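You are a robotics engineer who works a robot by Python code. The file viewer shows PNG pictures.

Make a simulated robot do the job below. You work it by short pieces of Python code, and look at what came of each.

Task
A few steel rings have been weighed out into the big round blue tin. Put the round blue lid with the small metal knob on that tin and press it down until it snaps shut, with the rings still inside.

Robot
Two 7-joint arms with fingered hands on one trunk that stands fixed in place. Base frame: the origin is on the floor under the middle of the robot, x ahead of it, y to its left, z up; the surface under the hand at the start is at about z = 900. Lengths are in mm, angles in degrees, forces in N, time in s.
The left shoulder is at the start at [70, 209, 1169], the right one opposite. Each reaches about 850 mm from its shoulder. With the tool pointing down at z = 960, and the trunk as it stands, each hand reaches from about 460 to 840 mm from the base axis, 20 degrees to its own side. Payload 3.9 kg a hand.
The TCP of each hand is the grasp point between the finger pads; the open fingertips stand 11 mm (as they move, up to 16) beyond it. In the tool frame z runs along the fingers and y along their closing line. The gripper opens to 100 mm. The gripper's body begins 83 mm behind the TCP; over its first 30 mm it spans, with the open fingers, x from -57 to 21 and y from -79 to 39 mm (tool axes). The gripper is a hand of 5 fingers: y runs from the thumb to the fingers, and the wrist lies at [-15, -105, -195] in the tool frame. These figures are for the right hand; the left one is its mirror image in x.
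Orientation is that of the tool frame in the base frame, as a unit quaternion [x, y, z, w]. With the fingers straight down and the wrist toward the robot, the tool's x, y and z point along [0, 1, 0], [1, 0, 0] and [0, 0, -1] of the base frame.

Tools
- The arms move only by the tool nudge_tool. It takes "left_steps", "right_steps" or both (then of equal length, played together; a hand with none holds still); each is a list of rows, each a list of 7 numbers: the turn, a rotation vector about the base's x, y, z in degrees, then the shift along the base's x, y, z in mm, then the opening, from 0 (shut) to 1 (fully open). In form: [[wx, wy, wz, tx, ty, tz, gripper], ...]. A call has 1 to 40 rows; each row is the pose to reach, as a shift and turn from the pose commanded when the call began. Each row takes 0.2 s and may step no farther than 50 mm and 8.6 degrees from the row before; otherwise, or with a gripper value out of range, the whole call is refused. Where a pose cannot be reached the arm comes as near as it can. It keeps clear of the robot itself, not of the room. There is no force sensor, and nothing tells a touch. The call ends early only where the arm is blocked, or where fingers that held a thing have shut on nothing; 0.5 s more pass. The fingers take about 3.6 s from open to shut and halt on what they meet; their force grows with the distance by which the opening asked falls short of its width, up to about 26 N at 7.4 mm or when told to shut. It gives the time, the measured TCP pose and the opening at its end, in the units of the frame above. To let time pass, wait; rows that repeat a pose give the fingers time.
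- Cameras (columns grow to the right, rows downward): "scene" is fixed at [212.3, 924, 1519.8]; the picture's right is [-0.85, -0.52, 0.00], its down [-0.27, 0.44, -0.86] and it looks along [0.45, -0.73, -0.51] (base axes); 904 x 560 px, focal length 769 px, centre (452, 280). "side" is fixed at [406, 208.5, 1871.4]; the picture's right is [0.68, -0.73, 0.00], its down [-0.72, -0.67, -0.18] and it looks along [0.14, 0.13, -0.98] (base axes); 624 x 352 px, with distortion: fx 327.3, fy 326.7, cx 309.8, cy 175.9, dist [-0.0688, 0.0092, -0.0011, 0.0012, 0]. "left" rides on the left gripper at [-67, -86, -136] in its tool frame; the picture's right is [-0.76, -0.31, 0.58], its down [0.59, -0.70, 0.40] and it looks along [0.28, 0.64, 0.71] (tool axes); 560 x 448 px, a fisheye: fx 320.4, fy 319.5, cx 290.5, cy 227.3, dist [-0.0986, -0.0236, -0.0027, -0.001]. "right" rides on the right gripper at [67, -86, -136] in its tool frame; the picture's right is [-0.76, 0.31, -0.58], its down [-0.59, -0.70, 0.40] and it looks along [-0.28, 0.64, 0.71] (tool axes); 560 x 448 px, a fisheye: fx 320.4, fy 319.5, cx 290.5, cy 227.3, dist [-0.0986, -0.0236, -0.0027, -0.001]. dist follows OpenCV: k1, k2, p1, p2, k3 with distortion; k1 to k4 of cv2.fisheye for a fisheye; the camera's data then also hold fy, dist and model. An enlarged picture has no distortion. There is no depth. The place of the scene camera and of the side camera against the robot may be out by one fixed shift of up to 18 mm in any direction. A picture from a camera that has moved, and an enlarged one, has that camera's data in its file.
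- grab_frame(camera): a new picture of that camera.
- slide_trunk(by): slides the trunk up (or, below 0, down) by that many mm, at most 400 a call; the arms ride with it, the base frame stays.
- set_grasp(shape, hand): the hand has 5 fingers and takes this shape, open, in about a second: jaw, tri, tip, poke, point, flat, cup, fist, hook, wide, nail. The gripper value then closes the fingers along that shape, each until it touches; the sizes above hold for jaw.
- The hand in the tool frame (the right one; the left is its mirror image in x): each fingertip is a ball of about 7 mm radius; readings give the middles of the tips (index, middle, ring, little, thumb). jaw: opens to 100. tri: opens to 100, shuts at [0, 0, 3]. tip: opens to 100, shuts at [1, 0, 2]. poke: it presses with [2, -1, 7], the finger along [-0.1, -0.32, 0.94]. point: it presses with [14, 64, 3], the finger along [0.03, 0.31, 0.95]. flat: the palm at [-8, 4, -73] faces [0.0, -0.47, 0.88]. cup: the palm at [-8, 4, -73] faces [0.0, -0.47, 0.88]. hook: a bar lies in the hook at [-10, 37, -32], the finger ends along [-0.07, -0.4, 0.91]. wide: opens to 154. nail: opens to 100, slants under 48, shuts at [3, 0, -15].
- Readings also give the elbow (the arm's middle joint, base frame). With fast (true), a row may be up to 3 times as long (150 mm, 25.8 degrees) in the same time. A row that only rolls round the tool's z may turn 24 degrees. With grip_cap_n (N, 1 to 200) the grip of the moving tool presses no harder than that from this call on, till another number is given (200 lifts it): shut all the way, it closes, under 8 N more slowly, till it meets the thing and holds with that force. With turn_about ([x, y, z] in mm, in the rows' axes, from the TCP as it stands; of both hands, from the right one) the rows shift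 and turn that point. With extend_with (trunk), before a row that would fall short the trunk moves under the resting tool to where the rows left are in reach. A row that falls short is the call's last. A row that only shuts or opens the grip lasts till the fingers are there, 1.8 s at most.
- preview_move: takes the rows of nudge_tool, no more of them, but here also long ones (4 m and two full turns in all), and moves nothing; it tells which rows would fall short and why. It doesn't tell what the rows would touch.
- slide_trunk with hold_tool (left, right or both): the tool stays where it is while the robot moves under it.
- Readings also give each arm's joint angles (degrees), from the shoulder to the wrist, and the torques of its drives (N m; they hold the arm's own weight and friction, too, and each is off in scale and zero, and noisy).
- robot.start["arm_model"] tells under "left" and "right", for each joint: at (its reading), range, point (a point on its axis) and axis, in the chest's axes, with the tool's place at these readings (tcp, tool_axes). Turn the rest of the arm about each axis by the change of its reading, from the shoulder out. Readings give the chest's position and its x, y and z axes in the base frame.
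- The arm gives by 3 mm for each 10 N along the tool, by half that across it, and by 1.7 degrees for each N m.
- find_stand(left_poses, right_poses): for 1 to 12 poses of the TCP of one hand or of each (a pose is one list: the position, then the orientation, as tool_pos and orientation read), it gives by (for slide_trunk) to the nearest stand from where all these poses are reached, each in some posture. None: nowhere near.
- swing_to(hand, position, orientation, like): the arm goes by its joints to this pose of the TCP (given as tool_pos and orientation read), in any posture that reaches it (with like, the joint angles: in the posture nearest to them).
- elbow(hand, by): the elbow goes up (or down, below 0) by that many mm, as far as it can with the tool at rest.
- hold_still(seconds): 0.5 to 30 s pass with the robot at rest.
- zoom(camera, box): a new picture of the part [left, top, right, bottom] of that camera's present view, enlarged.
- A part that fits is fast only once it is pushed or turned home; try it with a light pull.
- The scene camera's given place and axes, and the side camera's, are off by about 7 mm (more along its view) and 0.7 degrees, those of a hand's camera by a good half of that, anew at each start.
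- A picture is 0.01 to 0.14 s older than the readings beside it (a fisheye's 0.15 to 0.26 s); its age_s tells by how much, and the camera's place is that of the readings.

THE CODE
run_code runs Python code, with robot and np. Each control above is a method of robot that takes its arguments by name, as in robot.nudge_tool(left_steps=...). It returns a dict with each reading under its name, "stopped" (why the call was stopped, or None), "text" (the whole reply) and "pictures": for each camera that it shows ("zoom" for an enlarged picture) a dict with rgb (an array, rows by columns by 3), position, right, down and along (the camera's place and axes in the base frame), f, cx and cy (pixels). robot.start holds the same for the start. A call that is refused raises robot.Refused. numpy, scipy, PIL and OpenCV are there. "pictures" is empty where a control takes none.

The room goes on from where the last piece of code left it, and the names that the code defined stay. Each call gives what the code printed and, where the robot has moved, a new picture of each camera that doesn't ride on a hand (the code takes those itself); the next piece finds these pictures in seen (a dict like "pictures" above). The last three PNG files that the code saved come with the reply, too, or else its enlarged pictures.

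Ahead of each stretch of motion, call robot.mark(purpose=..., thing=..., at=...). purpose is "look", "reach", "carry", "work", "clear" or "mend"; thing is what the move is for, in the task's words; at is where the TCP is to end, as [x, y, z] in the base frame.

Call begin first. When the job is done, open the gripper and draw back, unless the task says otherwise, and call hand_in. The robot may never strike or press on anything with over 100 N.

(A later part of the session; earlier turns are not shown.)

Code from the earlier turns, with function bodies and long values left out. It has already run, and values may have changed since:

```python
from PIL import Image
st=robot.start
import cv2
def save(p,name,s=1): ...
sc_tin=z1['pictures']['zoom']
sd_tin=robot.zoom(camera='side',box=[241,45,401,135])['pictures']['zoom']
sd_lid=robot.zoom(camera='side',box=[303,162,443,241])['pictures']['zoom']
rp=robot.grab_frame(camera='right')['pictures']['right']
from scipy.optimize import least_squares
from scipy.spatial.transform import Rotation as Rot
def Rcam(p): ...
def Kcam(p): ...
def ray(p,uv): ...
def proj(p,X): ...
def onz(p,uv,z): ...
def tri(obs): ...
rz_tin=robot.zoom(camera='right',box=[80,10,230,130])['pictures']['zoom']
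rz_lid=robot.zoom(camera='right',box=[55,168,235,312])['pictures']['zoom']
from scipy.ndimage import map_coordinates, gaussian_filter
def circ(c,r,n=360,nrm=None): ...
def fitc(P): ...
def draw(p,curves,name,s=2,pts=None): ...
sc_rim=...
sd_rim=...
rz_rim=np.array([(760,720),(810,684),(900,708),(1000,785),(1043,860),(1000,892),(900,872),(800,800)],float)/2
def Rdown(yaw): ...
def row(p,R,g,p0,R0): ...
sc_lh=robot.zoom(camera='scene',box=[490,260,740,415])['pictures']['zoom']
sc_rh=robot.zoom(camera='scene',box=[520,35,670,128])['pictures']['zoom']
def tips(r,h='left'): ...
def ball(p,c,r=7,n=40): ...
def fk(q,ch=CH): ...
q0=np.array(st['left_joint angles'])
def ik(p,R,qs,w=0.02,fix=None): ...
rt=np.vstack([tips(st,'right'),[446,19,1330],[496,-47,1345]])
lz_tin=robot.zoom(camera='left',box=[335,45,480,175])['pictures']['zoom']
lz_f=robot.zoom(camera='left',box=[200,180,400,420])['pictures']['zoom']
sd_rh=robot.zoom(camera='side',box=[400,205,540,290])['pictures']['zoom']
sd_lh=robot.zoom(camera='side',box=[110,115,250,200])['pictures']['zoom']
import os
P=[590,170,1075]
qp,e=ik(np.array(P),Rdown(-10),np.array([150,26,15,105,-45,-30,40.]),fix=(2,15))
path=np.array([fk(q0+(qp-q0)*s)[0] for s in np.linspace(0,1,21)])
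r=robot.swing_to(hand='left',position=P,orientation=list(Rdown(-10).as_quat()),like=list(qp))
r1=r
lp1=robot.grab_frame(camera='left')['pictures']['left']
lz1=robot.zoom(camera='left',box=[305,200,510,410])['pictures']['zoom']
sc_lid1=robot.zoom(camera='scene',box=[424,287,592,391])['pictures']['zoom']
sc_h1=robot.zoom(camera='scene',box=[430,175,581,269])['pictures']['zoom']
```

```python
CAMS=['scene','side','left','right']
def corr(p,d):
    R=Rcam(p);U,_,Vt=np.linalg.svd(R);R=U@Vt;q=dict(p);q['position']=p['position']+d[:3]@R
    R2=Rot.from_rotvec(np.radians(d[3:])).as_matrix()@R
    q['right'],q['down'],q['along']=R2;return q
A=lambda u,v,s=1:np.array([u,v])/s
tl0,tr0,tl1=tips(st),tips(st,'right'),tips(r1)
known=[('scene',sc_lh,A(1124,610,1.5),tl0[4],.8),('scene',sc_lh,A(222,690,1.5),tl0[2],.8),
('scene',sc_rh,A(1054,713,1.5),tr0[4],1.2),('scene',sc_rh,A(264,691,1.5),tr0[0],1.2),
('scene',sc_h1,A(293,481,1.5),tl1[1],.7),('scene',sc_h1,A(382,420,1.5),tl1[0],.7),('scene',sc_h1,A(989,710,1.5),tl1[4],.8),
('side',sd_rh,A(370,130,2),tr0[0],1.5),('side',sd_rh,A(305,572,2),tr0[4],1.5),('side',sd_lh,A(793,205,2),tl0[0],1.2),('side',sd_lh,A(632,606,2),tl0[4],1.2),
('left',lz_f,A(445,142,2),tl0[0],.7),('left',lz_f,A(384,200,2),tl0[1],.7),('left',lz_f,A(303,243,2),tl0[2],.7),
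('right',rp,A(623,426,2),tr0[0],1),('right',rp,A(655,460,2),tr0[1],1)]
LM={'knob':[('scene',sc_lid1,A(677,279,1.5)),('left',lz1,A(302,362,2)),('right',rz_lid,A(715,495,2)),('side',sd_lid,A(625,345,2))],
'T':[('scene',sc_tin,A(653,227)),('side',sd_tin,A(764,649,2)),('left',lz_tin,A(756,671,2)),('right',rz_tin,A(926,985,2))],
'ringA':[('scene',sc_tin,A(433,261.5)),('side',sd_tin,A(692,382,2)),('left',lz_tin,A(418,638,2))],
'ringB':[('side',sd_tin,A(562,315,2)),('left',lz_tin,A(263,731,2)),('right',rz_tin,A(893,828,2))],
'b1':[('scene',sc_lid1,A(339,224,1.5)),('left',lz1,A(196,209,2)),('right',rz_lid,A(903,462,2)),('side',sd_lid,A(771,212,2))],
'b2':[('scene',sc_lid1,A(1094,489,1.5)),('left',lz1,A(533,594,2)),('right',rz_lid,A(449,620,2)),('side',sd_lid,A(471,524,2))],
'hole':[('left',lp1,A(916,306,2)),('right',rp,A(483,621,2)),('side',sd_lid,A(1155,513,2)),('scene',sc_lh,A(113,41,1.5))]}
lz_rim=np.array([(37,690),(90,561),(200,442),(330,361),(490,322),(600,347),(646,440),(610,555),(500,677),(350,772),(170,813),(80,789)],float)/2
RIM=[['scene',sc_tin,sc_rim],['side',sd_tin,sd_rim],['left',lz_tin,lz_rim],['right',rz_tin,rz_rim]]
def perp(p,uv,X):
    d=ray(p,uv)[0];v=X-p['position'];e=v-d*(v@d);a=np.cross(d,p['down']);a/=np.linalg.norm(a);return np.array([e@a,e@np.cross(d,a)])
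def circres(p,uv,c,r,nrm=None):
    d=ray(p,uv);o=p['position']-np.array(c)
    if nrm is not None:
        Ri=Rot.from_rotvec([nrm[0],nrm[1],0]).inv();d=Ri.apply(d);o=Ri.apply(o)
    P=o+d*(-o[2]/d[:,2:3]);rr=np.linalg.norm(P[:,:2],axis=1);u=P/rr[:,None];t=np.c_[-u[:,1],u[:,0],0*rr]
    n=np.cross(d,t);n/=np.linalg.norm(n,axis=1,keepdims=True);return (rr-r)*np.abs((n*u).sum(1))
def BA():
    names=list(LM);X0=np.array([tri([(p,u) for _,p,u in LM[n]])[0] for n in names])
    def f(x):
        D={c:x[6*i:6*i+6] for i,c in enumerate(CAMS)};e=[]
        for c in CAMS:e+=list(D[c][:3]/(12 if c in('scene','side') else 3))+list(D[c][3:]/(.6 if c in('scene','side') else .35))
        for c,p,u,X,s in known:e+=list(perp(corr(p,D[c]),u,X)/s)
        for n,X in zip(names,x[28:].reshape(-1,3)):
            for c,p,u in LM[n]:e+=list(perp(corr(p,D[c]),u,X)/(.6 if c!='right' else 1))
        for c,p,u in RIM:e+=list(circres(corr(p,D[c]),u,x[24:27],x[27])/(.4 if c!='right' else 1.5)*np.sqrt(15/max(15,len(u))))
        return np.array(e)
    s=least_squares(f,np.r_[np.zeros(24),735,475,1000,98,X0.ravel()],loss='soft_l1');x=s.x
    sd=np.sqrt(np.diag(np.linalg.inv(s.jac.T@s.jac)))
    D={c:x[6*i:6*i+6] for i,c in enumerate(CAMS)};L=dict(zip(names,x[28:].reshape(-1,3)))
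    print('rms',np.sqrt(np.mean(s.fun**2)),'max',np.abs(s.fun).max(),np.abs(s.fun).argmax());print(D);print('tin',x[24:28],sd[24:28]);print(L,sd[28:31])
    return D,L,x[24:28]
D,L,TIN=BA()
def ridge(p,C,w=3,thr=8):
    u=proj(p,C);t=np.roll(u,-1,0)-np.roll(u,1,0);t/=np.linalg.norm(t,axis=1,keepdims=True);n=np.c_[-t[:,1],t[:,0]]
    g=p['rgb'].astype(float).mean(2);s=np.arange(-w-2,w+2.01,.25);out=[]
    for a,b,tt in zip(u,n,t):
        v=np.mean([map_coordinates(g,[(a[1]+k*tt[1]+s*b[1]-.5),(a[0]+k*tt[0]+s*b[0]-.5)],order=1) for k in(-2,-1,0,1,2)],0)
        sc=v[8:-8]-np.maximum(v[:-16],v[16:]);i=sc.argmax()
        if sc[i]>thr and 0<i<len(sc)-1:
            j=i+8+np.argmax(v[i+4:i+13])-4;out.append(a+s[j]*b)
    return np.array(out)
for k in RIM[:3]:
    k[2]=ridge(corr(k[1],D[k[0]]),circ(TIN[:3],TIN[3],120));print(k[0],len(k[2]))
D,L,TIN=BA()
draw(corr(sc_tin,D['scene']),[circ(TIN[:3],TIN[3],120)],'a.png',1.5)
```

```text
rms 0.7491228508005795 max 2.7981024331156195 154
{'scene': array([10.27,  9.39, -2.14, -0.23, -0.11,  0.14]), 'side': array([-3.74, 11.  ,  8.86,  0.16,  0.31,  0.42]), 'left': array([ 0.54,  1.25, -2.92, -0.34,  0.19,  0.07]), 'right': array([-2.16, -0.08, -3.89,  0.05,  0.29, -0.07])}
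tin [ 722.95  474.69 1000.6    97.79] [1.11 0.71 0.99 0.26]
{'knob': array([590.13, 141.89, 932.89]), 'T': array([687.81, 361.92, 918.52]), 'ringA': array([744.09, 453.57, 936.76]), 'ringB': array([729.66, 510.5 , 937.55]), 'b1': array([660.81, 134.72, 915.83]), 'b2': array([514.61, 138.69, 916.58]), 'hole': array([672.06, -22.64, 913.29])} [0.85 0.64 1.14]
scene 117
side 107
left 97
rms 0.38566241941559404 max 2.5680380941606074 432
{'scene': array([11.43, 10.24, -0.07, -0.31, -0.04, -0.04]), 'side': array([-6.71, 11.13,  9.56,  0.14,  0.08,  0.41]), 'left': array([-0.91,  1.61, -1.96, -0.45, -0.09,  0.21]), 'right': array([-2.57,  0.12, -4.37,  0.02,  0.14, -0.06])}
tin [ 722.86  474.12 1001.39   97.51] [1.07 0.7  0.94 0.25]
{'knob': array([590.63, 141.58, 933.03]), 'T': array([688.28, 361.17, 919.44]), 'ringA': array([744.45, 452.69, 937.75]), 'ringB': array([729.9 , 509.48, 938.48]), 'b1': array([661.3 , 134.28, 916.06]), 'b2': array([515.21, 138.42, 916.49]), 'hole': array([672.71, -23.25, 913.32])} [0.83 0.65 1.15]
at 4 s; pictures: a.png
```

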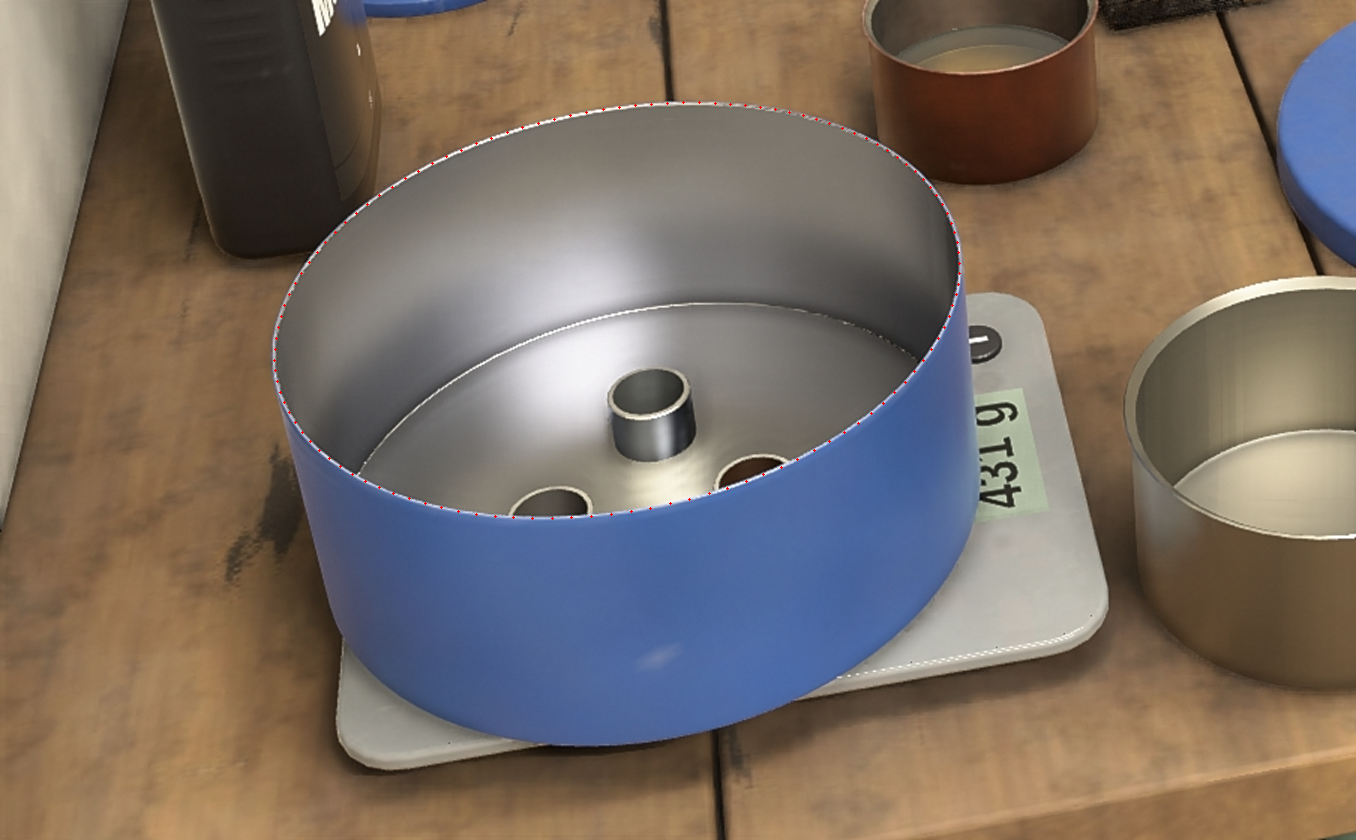

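```python
cmdP=np.array(P,float);cmdR=Rdown(-10);cmdG=1.0
def ease(s): return s*s*(3-2*s)
def plan(p,R,g,n,ez=True):
    rv=(R*cmdR.inv()).as_rotvec();out=[]
    for i in range(1,n+1):
        s=ease(i/n) if ez else i/n
        out.append(list(np.degrees(rv*s))+list((np.array(p)-cmdP)*s)+[g])
    return out
def run(rows,**kw):
    global cmdP,cmdR,cmdG
    r=robot.nudge_tool(left_steps=[[float(v) for v in x] for x in rows],**kw)
    cmdP=cmdP+np.array(rows[-1][3:6]);cmdR=Rot.from_rotvec(np.radians(rows[-1][:3]))*cmdR;cmdG=rows[-1][6]
    print('stopped',r['stopped'],'t',r['time'],'cmd',cmdP,'pos',r['left_tool_pos'],'rot err',np.degrees((Rot.from_quat(r['left_orientation'])*cmdR.inv()).as_rotvec()),'w',r['left_grip_width'])
    print(r['left_fingertips']);print(r['left_joint angles'],r['left_joint torques'],r['chest position'])
    return r
rows=plan([590.5,141.3,955],Rdown(-10),.34,12)
pv=robot.preview_move(left_steps=rows+[row([590.5,141.3,929],Rdown(-10),.34,cmdP,cmdR),row([590.5,141.3,1000],Rdown(-10),.34,cmdP,cmdR),row([620,220,1055],Rdown(-5),.34,cmdP,cmdR),row([723,474,1055],Rdown(10),.34,cmdP,cmdR),row([723,474,1000],Rdown(10),.34,cmdP,cmdR)])
print(pv['text'])
if 'fall short' not in pv['text']:
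    r2=run(rows)
    lz2=robot.zoom(camera='left',box=[240,220,400,380])['pictures']['zoom']
    sc_h2=robot.zoom(camera='scene',box=[432,260,583,354])['pictures']['zoom']
    for p,c,nm,s in((lz2,'left','a.png',2),(sc_h2,'scene','b.png',1.5)):
        q=corr(p,D[c]);draw(q,[ball(q,t) for t in tips(r2)[[0,1,4]]]+[np.vstack([circ(L['knob']-[0,0,4],10.4,40),L['knob']])],nm,s)
```

```text
every row is in reach
left fingertips at the last pose, as now bent (base frame): [[779.0, 476.0, 1000.0], [778.0, 493.0, 996.0], [703.0, 494.0, 1041.0], [702.0, 504.0, 1048.0], [666.0, 464.0, 997.0]]
stopped None t 6.9 cmd [590.5 141.3 955. ] pos [590.2, 140.5, 955.5] rot err [0.09 0.07 0.34] w 32.5
[[-9.3, 24.0, 4.3], [9.6, 23.9, 4.3], [22.8, -17.1, -40.3], [32.6, -16.0, -49.5], [-0.4, -24.5, 3.0]]
[145.8, 2.8, 7.3, 107.1, -39.9, -3.5, 33.5] [18.15, 0.12, 0.57, -5.16, 0.0, 0.46, 0.05] [0.1, 1.3, 1169.4]
at 7 s; pictures: scene, side, a.png, b.png
```

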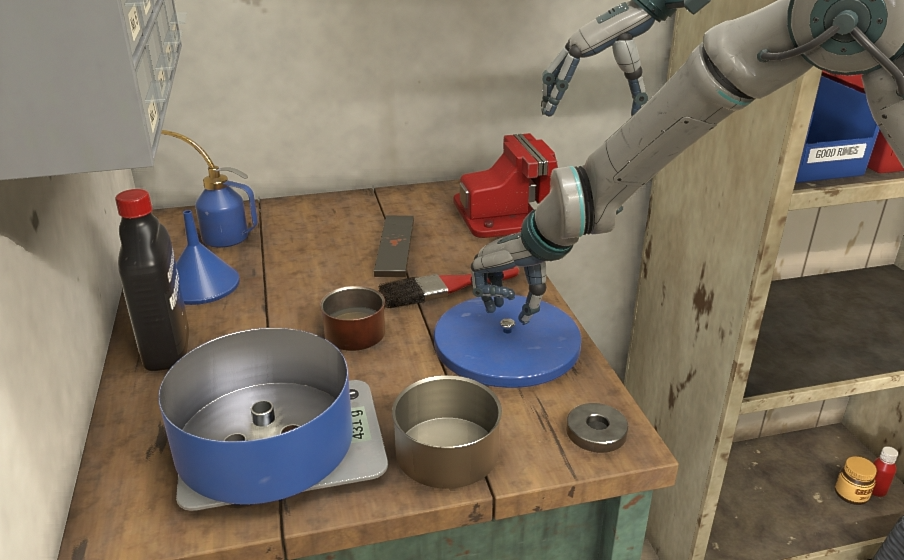

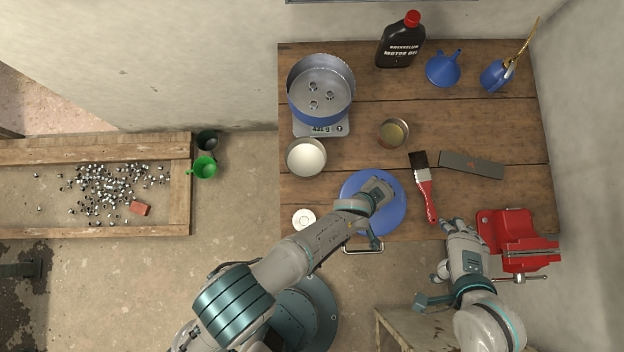

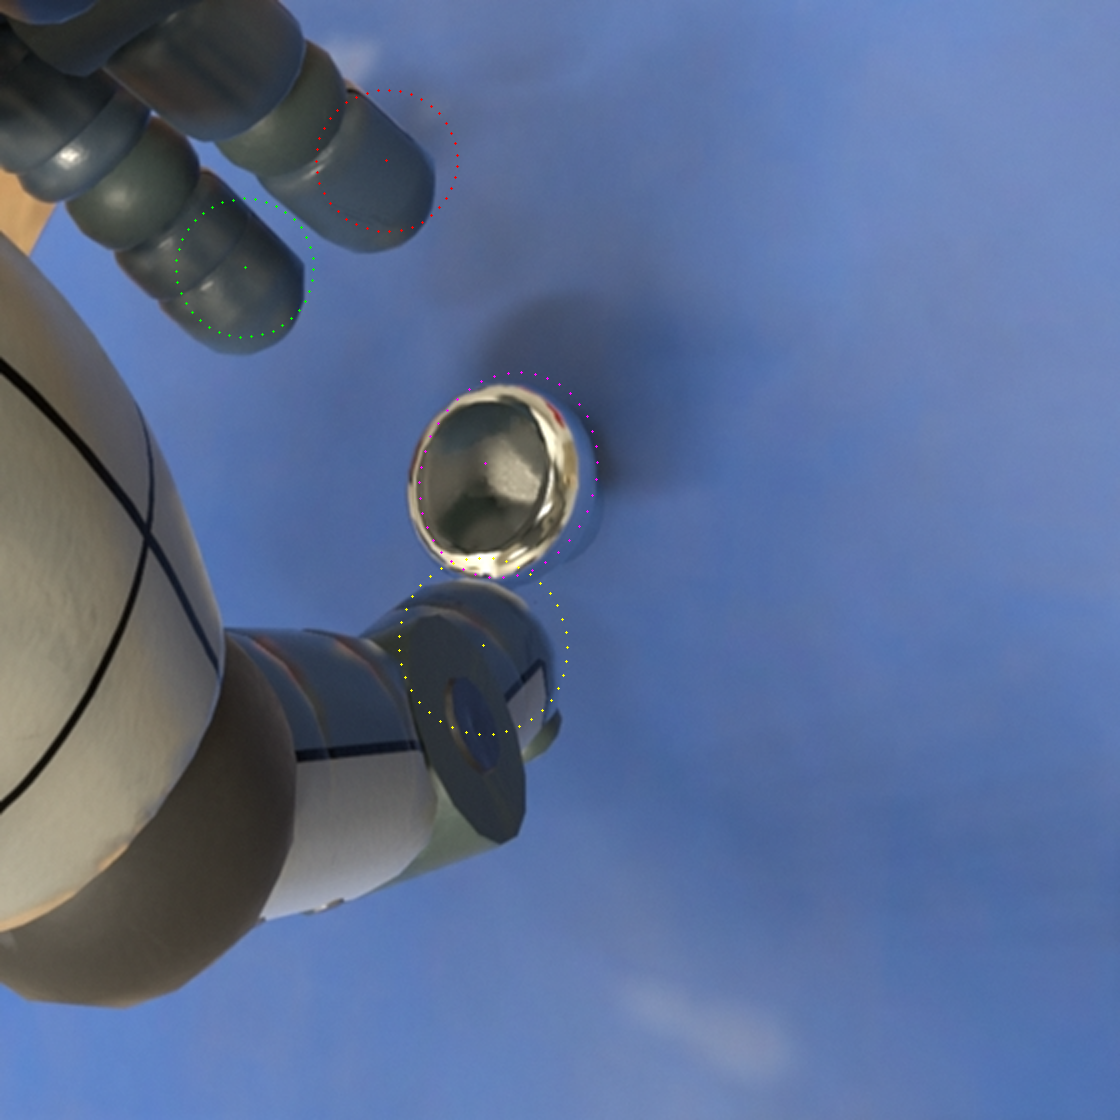

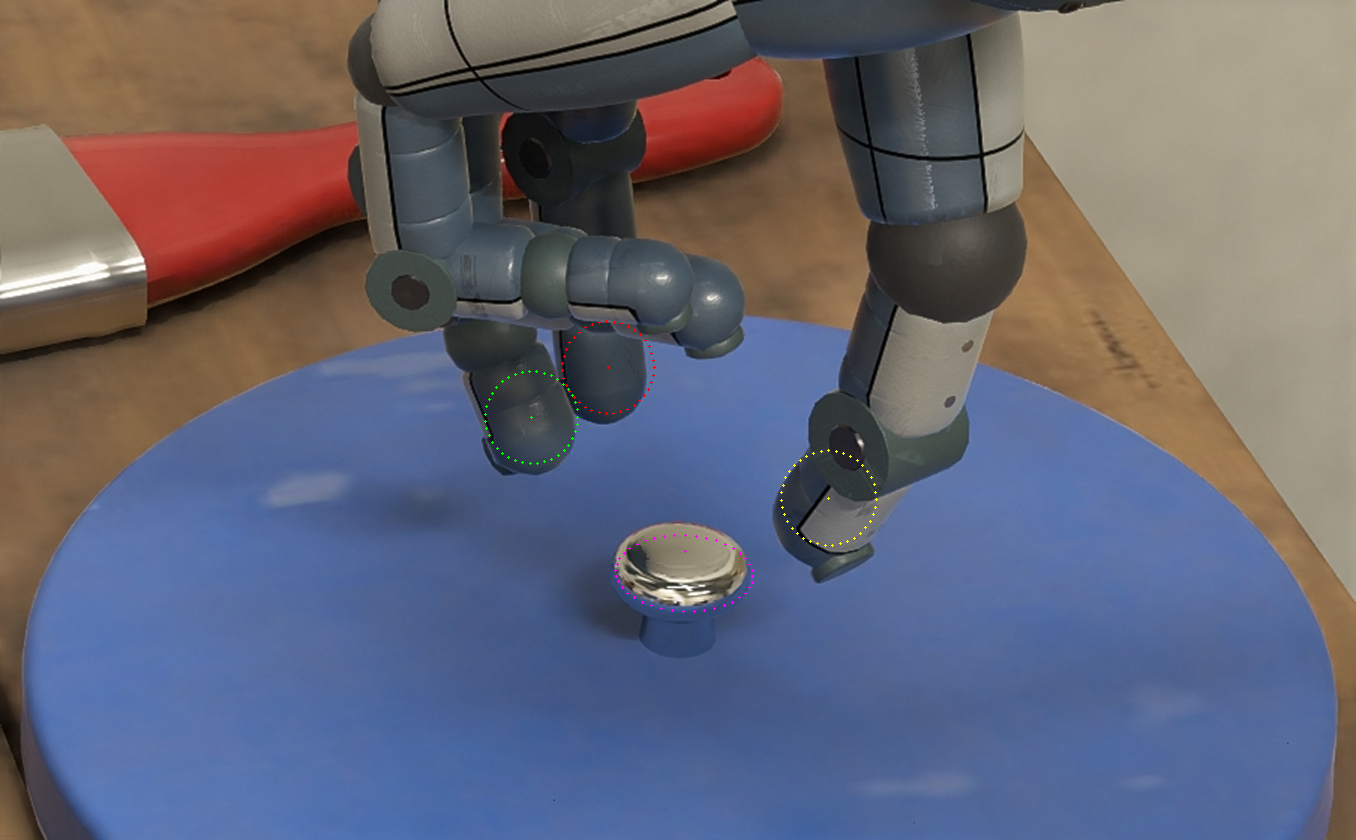

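```python
a,b=corr(lz2,D['left']),corr(sc_h2,D['scene'])
for n,u,v in(('index',(370,185),(603,379)),('middle',(240,287),(530,429)),('thumb',(475,660),(822,513)),('knob',(483,476),(682,550))):
    print(n,tri([(a,A(*u,2)),(b,A(*v,1.5))]))
print(tips(r2))
print(lz2['position'],np.array(r2['left_tool_pos'])+Rot.from_quat(r2['left_orientation']).apply([-67,-86,-136]))
LM['knob'].append(('left',lz2,A(483,476,2)))
t2=tips(r2)
known+= [('scene',sc_h2,A(603,379,1.5),t2[0],1),('scene',sc_h2,A(530,429,1.5),t2[1],1),('scene',sc_h2,A(822,513,1.5),t2[4],1),('left',lz2,A(370,185,2),t2[0],1),('left',lz2,A(240,287,2),t2[1],1),('left',lz2,A(475,660,2),t2[4],1)]
D,L,TIN=BA()
a,b=corr(lz2,D['left']),corr(sc_h2,D['scene'])
for n,u,v in(('index',(370,185),(603,379)),('middle',(240,287),(530,429)),('thumb',(475,660),(822,513)),('knob',(483,476),(682,550))):
    print(n,tri([(a,A(*u,2)),(b,A(*v,1.5))]))
K=L['knob'];q=corr(sc_lid1,D['scene'])
draw(q,[circ(K-[0,0,4],10.3,40),circ(K-[0,0,16.5],5.7,24),circ(K-[0,0,17.5],99.5,160),circ(K-[0,0,32.5],100,160)],'a.png',1.5)
```

```text
index (array([611.71, 130.2 , 950.9 ]), [np.float64(0.07359696401599937), np.float64(0.07359696401611818)])
middle (array([614.64, 147.82, 950.41]), [np.float64(0.04014654428586113), np.float64(0.04014654428587963)])
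thumb (array([566.17, 146.1 , 950.96]), [np.float64(0.11086389298369548), np.float64(0.11086389298369945)])
knob (array([590.21, 142.51, 933.42]), [np.float64(0.6080180171212739), np.float64(0.6080180171210167)])
[[ 612.29  127.31  951.15]
 [ 615.37  145.96  951.18]
 [ 577.22  165.78  995.86]
 [ 579.96  175.25 1005.07]
 [ 565.98  144.22  952.54]]
[ 494.9   90.2 1089.6] [ 494.36   88.66 1091.54]
rms 0.4430683864117744 max 2.5349456526768006 446
{'scene': array([11.07, 11.13,  2.04, -0.4 , -0.1 , -0.03]), 'side': array([-7.15,  9.81, 10.04,  0.26,  0.05,  0.41]), 'left': array([-0.69,  1.03, -2.1 , -0.42, -0.13,  0.18]), 'right': array([-2.61,  0.14, -4.7 ,  0.03,  0.13, -0.03])}
tin [ 722.08  473.28 1001.94   97.27] [0.99 0.66 0.9  0.24]
{'knob': array([590.02, 141.28, 933.87]), 'T': array([687.54, 360.47, 920.23]), 'ringA': array([743.57, 451.82, 938.49]), 'ringB': array([729.06, 508.48, 939.16]), 'b1': array([660.71, 133.8 , 916.92]), 'b2': array([514.96, 137.96, 917.23]), 'hole': array([672.02, -23.4 , 914.4 ])} [0.72 0.52 0.98]
index (array([611.44, 129.49, 951.41]), [np.float64(0.03996116160617622), np.float64(0.039961161606076455)])
middle (array([614.39, 147.06, 950.89]), [np.float64(0.011680572694790376), np.float64(0.011680572694766498)])
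thumb (array([566.04, 145.38, 951.45]), [np.float64(0.1130662502444276), np.float64(0.11306625024446233)])
knob (array([590.  , 141.78, 933.97]), [np.float64(0.6247235091349527), np.float64(0.6247235091349576)])
at 7 s; pictures: a.png
```

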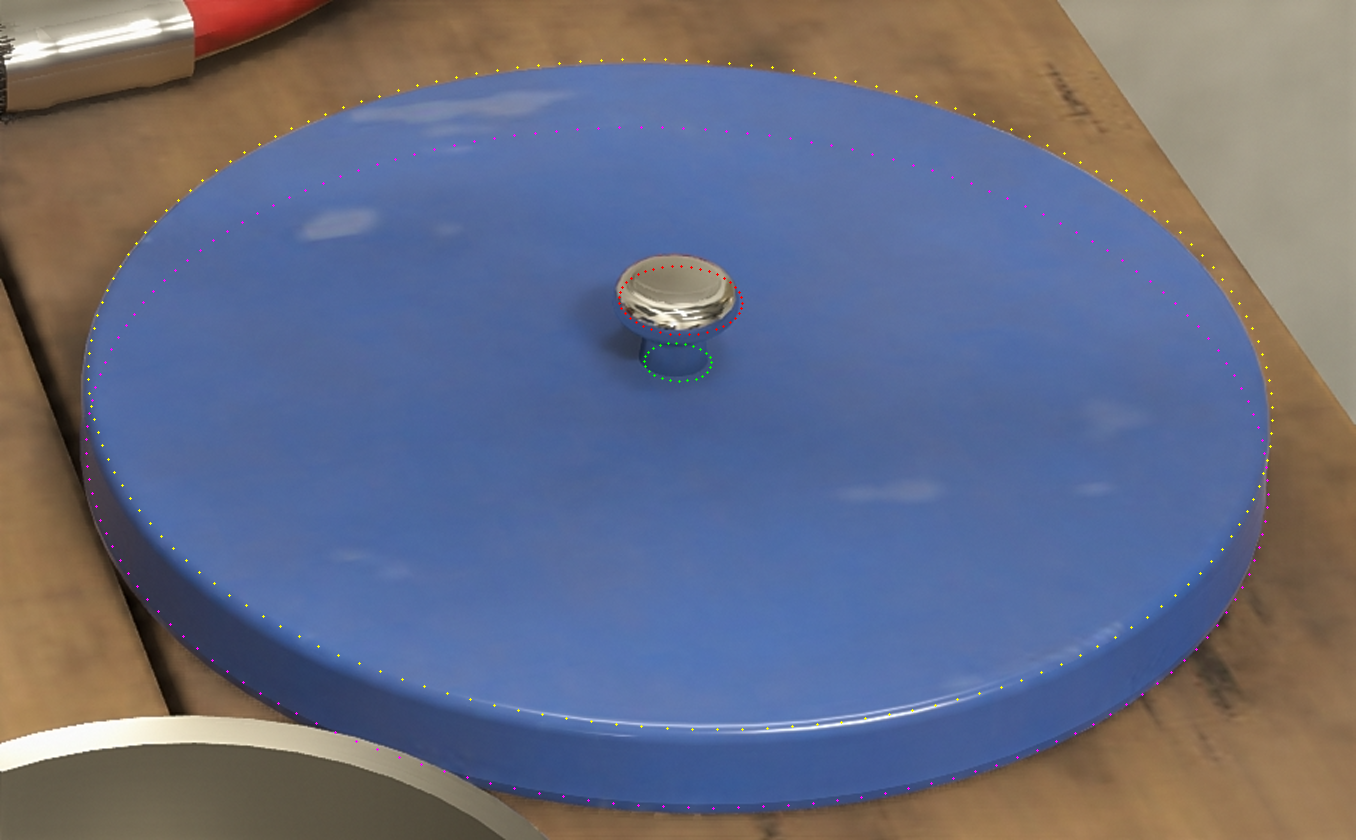

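```python
robot.mark(purpose='reach',thing='knob of the round blue lid',at=[590.3,141.2,930.5])
rows=plan([590.3,141.2,930.5],cmdR,.34,4)
rows.append(rows[-1][:6]+[0])
r3=run(rows,grip_cap_n=18)
lz3=robot.zoom(camera='left',box=[220,220,380,380])['pictures']['zoom']
sc_h3=robot.zoom(camera='scene',box=[424,287,592,391])['pictures']['zoom']
save(lz3,'a.png',1.5);save(sc_h3,'b.png',1.5)
```

```text
stopped None t 9.7 cmd [590.3 141.2 930.5] pos [590.4, 141.0, 929.5] rot err [-0.06  0.25  0.18] w 11.2
[[-9.2, 12.0, 3.1], [10.3, 12.5, 4.4], [22.9, -19.0, -46.6], [31.7, -18.4, -55.9], [0.6, -14.0, 2.0]]
[142.5, 0.0, 5.5, 106.5, -39.9, 0.9, 33.2] [18.72, 1.81, 0.39, -4.55, -0.06, 0.26, -0.03] [0.1, 1.3, 1169.4]
at 10 s; pictures: scene, side, a.png, b.png
```

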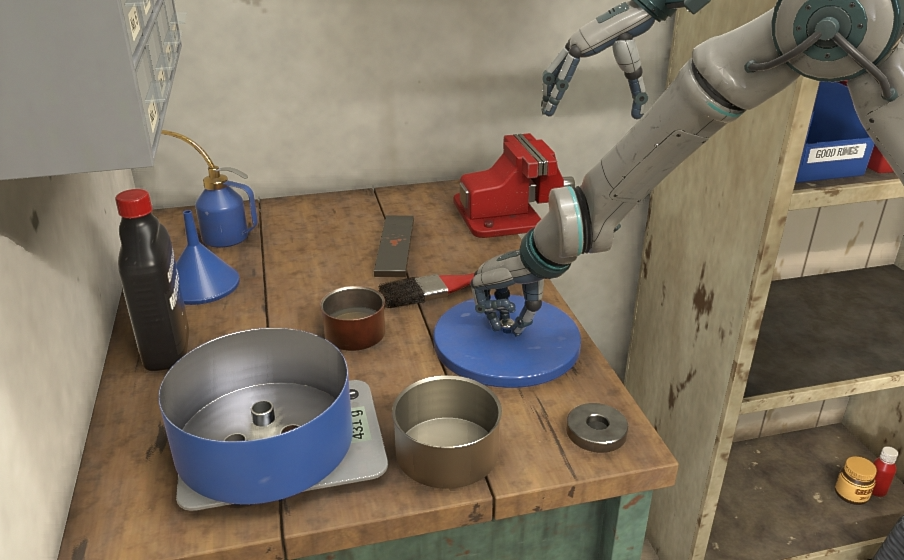

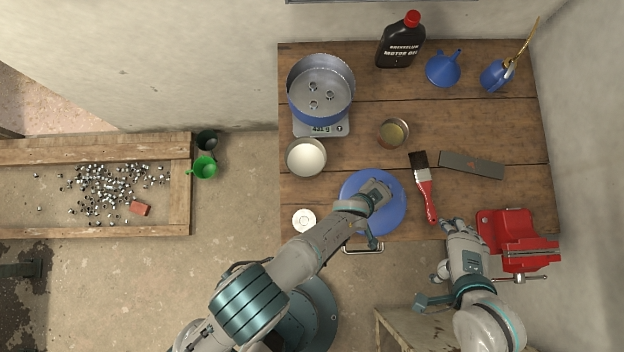

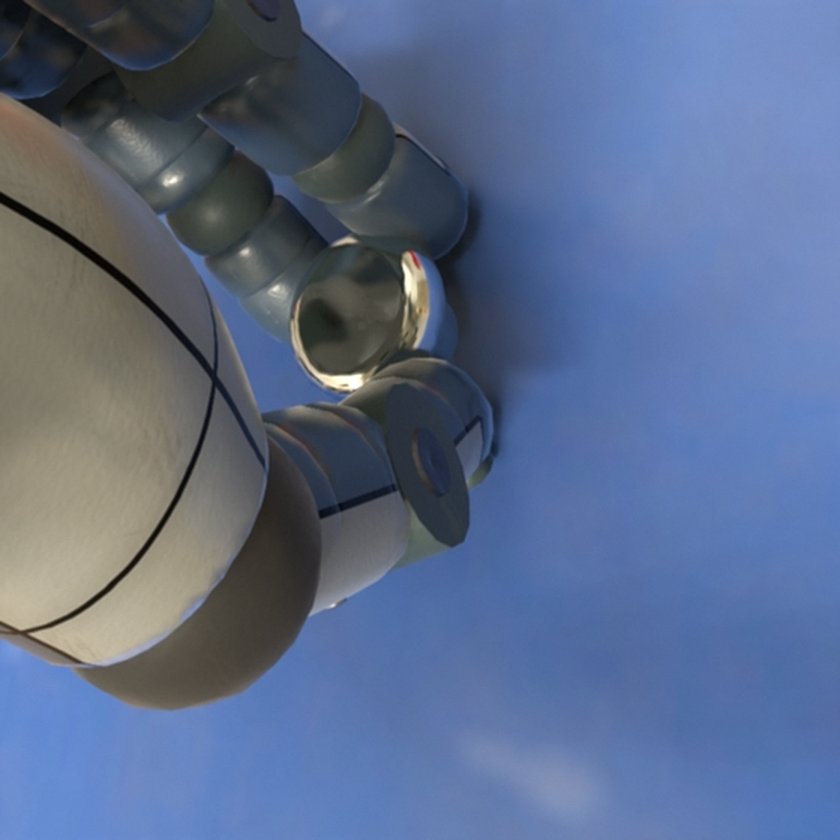

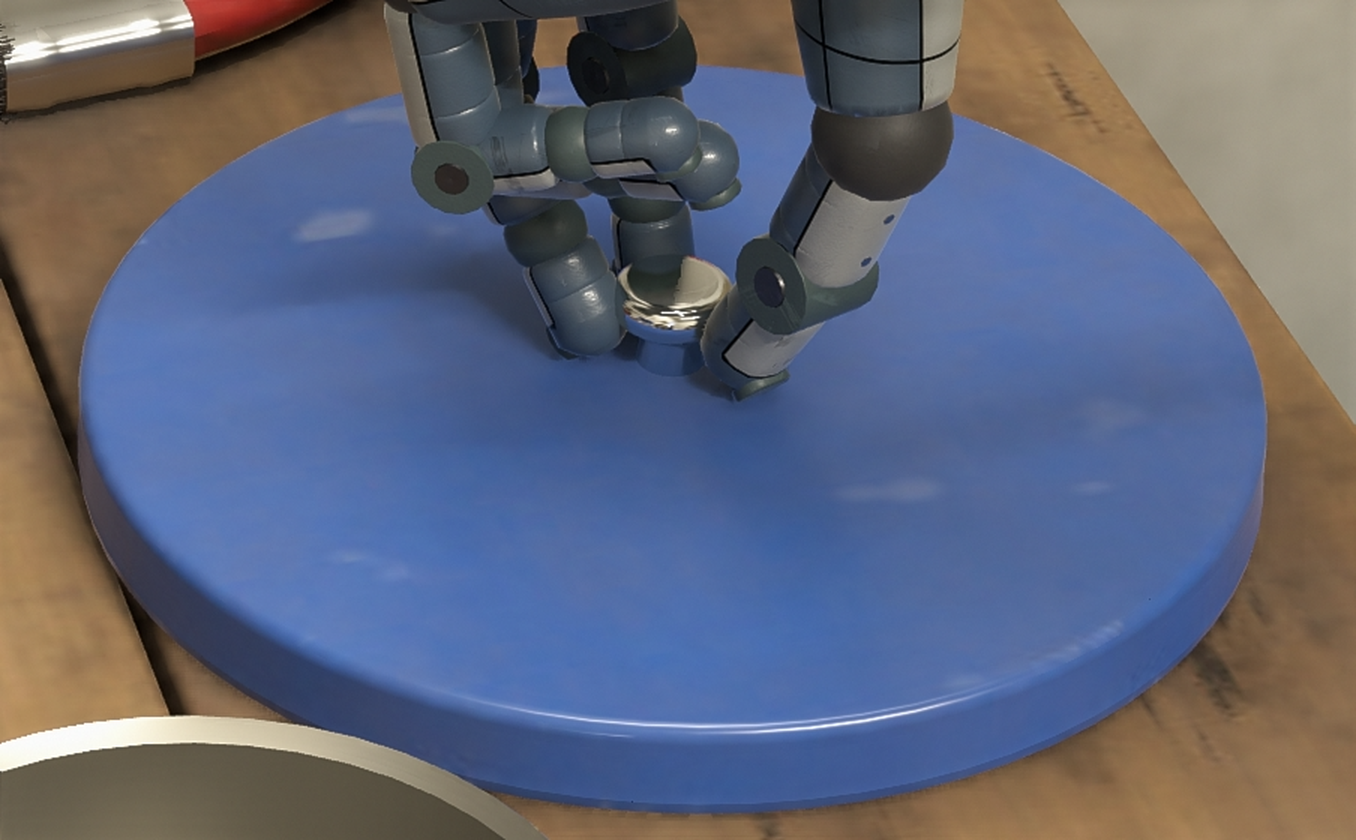

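```python
robot.mark(purpose='carry',thing='round blue lid',at=[722,473,1030])
rows=[]
for i in range(1,9):
    s=ease(i/8);rows.append([0,0,0,8*s**3,20*s**3,100*s,0])
r4=run(rows)
sc4=robot.zoom(camera='scene',box=[410,225,600,343])['pictures']['zoom']
sd4=robot.zoom(camera='side',box=[293,150,463,246])['pictures']['zoom']
rp4=robot.grab_frame(camera='right')['pictures']['right']
save(sc4,'a.png',1.5);save(sd4,'b.png',2);save(rp4,'c.png',2)
```

```text
stopped None t 11.8 cmd [ 598.3  161.2 1030.5] pos [597.8, 161.2, 1029.8] rot err [0.09 0.07 0.34] w 10.5
[[-9.2, 12.0, 3.1], [10.3, 12.5, 4.4], [24.3, -20.0, -55.0], [32.7, -15.9, -62.2], [-0.5, -14.6, 3.1]]
[152.8, 15.4, 12.7, 104.5, -39.4, -20.7, 32.6] [17.91, -1.32, 3.29, -6.02, -0.13, 0.55, -0.05] [0.2, 1.6, 1169.6]
at 12 s; pictures: scene, side, a.png, b.png, c.png
```

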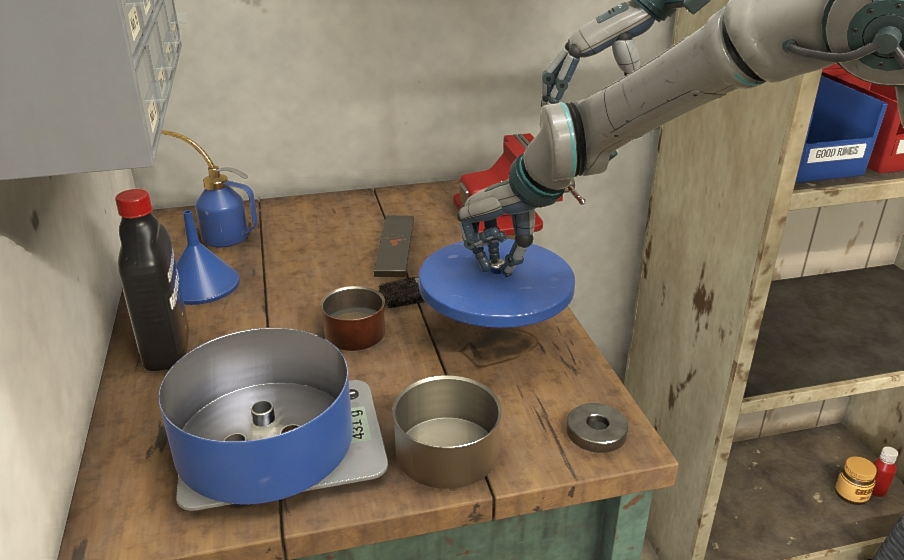

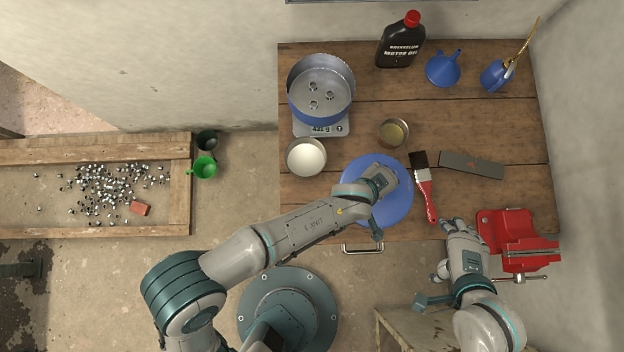

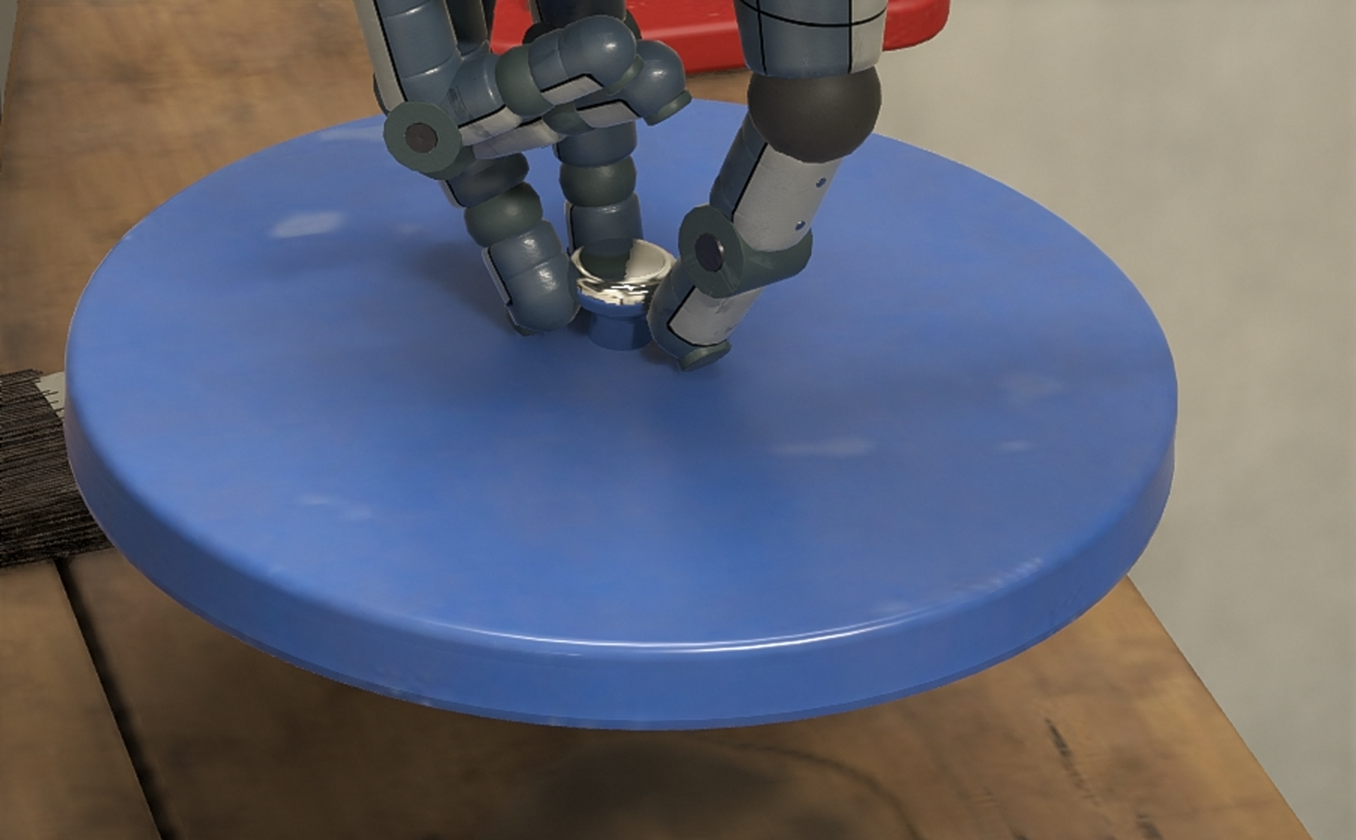

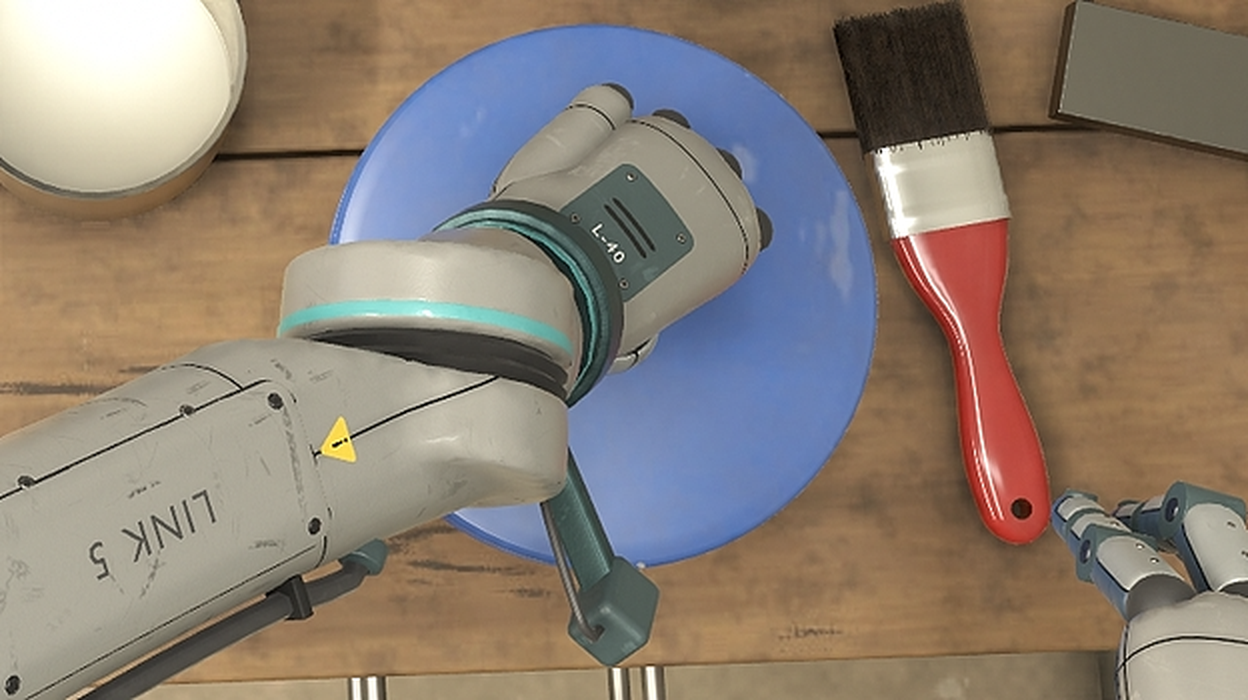

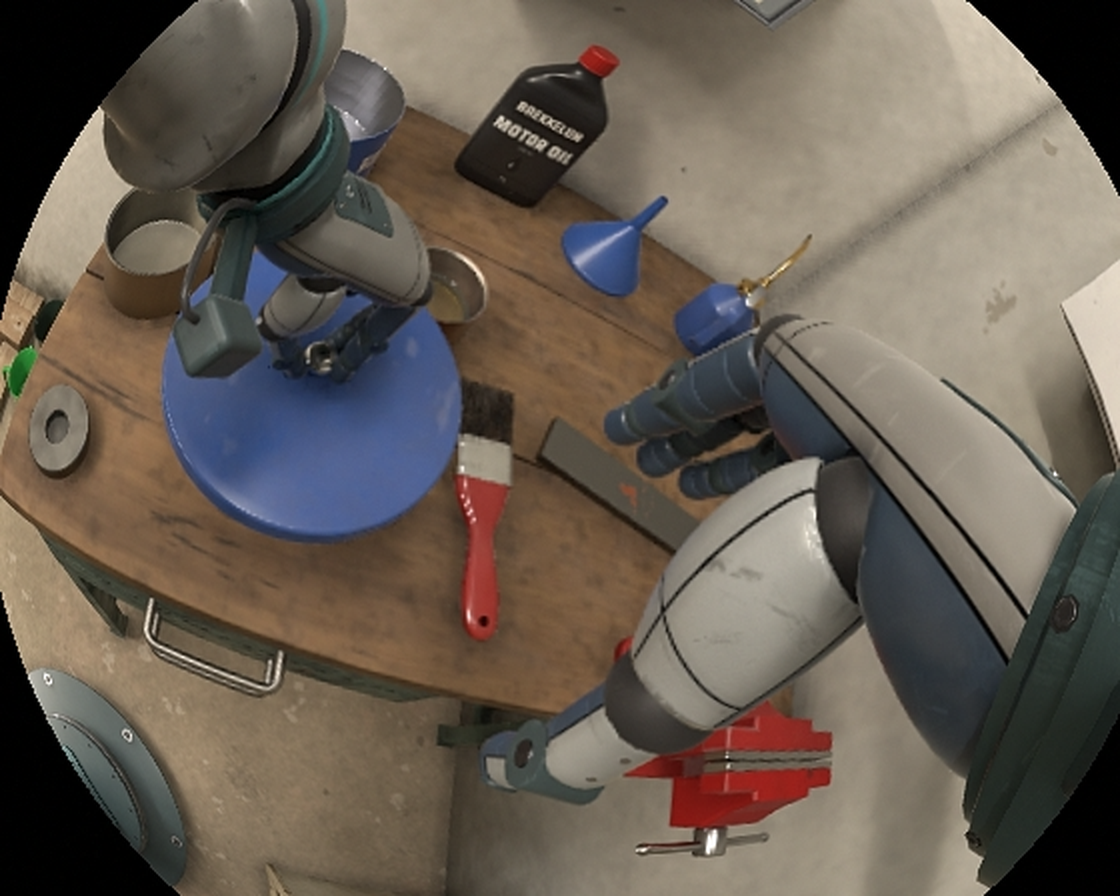

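```python
from scipy.spatial import ConvexHull
def lidpts(pose,sh,n=360):
    Rl,H,rho=sh
    prof=[(Rl,0)]+[(Rl-rho+rho*np.cos(a),H-rho+rho*np.sin(a)) for a in np.radians([0,20,40,55,70,90])]
    P=np.vstack([circ([0,0,z],r,n) for r,z in prof])
    return Rot.from_rotvec(np.radians([pose[3],pose[4],0])).apply(P)+pose[:3]
def hull(p,P): return ConvexHull(proj(p,P))
def sdist(h,u): return (u@h.equations[:,:2].T+h.equations[:,2]).max(1)
def blueedge(p):
    im=p['rgb'].astype(float);b=gaussian_filter(im[...,2]-im[...,0],.7)
    m=((b>12)).astype(np.uint8);cs,_=cv2.findContours(m,cv2.RETR_LIST,cv2.CHAIN_APPROX_NONE)
    u=np.vstack([c.reshape(-1,2) for c in cs if len(c)>150])[::4].astype(float)
    H,W=m.shape;u=u[(u[:,0]>6)&(u[:,1]>6)&(u[:,0]<W-7)&(u[:,1]<H-7)]
    gy,gx=np.gradient(gaussian_filter(b,1.5));i,j=u[:,1].astype(int),u[:,0].astype(int);n=np.c_[gx[i,j],gy[i,j]];n/=np.linalg.norm(n,axis=1,keepdims=True)+1e-9
    s=np.arange(-4,4.01,.25);out=[]
    for a,d in zip(u,n):
        v=map_coordinates(b,[a[1]+s*d[1],a[0]+s*d[0]],order=1)
        if v[0]<0 and v[-1]>35:
            t=(v[0]+v[-1])/2;k=np.argmax(v>t);ss=s[k-1]+.25*(t-v[k-1])/(v[k]-v[k-1]);out.append(a+ss*d+.5)
    return np.array(out)
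def fitlid(views,pose0,sh0,fitshape=False,gate=6,pts=None):
    pose=np.array(pose0,float);sh=np.array(sh0,float);U0=pts or [blueedge(p) for p in views]
    k=[((pose[:3]-p['position'])@p['along'])/p['f'] for p in views]
    for g in (gate,2,1):
        U=[u[np.abs(sdist(hull(p,lidpts(pose,sh)),u))*kk<g] for p,u,kk in zip(views,U0,k)]
        def un(x): return (np.r_[x[:3],0,0],x[3:]) if fitshape else (x,sh)
        def f(x):
            P=lidpts(*un(x));return np.concatenate([sdist(hull(p,P),u)*kk for p,u,kk in zip(views,U,k)])
        s=least_squares(f,np.r_[pose[:3],sh] if fitshape else pose,loss='soft_l1',f_scale=.3);pose,sh=un(s.x)
    print('pose',pose,'shape',sh,'rms',np.sqrt(np.mean(s.fun**2)).round(2),[len(u) for u in U]);return pose,sh
C=lambda p,c:corr(p,D[c])
pose0,SH=fitlid([C(sc_lid1,'scene'),C(sd_lid,'side'),C(lz1,'left')],[590,141.3,901,0,0],[100,16,2.5],True)
fitlid([C(sc_lid1,'scene'),C(sd_lid,'side')],pose0,SH)
pose0b,SHb=fitlid([C(sc_lid1,'scene'),C(sd_lid,'side')],pose0,SH,True)
pose4,_=fitlid([C(sc4,'scene'),C(sd4,'side')],pose0+[8,20,100,0,0],SHb)
fitlid([C(sc4,'scene')],pose4,SHb)
```

```text
pose [590.71 141.23 900.     0.     0.  ] shape [99.85 17.54  5.32] rms 0.21 [412, 214, 233]
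pose [590.65 141.18 900.05  -0.01  -0.  ] shape [99.85 17.54  5.32] rms 0.2 [413, 214]
pose [590.62 141.19 900.1    0.     0.  ] shape [99.93 16.78  4.02] rms 0.17 [413, 214]
pose [ 599.37  161.91 1000.52    0.09   -0.42] shape [99.93 16.78  4.02] rms 0.18 [347, 136]
pose [ 599.6   161.81 1000.45    0.07   -0.46] shape [99.93 16.78  4.02] rms 0.12 [347]
at 12 s; pictures: none, as the robot has not moved
```

```python
s=least_squares(lambda x:np.concatenate([circres(C(p,c),u,x[:3],x[3]) for c,p,u in RIM[:2]]),TIN,loss='soft_l1',f_scale=.3);TIN2=s.x;print(TIN2,s.fun.std())
dR=Rot.from_rotvec([0,0,np.radians(20)])*Rot.from_rotvec(np.radians([-pose4[3],-pose4[4],0]))
off=dR.apply(pose4[:3]-cmdP)
goal=np.array([TIN2[0],TIN2[1],TIN2[2]+10])-off;print(goal)
n=16;rows=plan(goal,dR*cmdR,0,n)
for i,x in enumerate(rows):
    s=ease((i+1)/n);x[5]+=28*np.sin(np.pi*s)**.7 if i<n-1 else 0
pv=robot.preview_move(left_steps=rows+[rows[-1][:5]+[rows[-1][5]-45,0]]);print(pv['text'])
if 'fall short' not in pv['text']:
    r5=run(rows)
    def look():
        a=robot.zoom(camera='scene',box=[90,300,440,517])['pictures']['zoom']
        b=robot.zoom(camera='side',box=[241,45,401,135])['pictures']['zoom']
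        return a,b
    sc5,sd5=look();save(sc5,'a.png',1.5);save(sd5,'b.png',2)
    pose5,_=fitlid([C(sc5,'scene'),C(sd5,'side')],np.r_[TIN2[:3]+[0,0,10],0,0],SHb,gate=4)
```

```text
[ 722.04  473.26 1001.93   97.35] 0.16044906310023102
[ 721.47  472.35 1041.92]
every row is in reach
left fingertips at the last pose, as now bent (base frame): [[735.0, 466.0, 994.0], [732.0, 484.0, 993.0], [698.0, 492.0, 1052.0], [700.0, 501.0, 1060.0], [708.0, 470.0, 994.0]]
stopped None t 15.5 cmd [ 721.47  472.35 1041.92] pos [722.8, 472.4, 1041.5] rot err [ 0.13 -0.13  0.23] w 12.5
[[-9.2, 12.0, 3.1], [10.3, 12.5, 4.4], [24.3, -20.0, -55.0], [32.7, -15.9, -62.2], [0.6, -13.4, 3.4]]
[119.2, 35.3, 21.5, 39.8, -18.2, -52.3, 7.3] [24.77, -6.27, 3.39, -5.54, -0.02, 0.66, 0.01] [0.1, 1.5, 1169.6]
pose [ 720.69  473.94 1011.13   -0.09   -0.18] shape [99.93 16.78  4.02] rms 0.18 [164, 61]
at 15 s; pictures: scene, side, a.png, b.png
```

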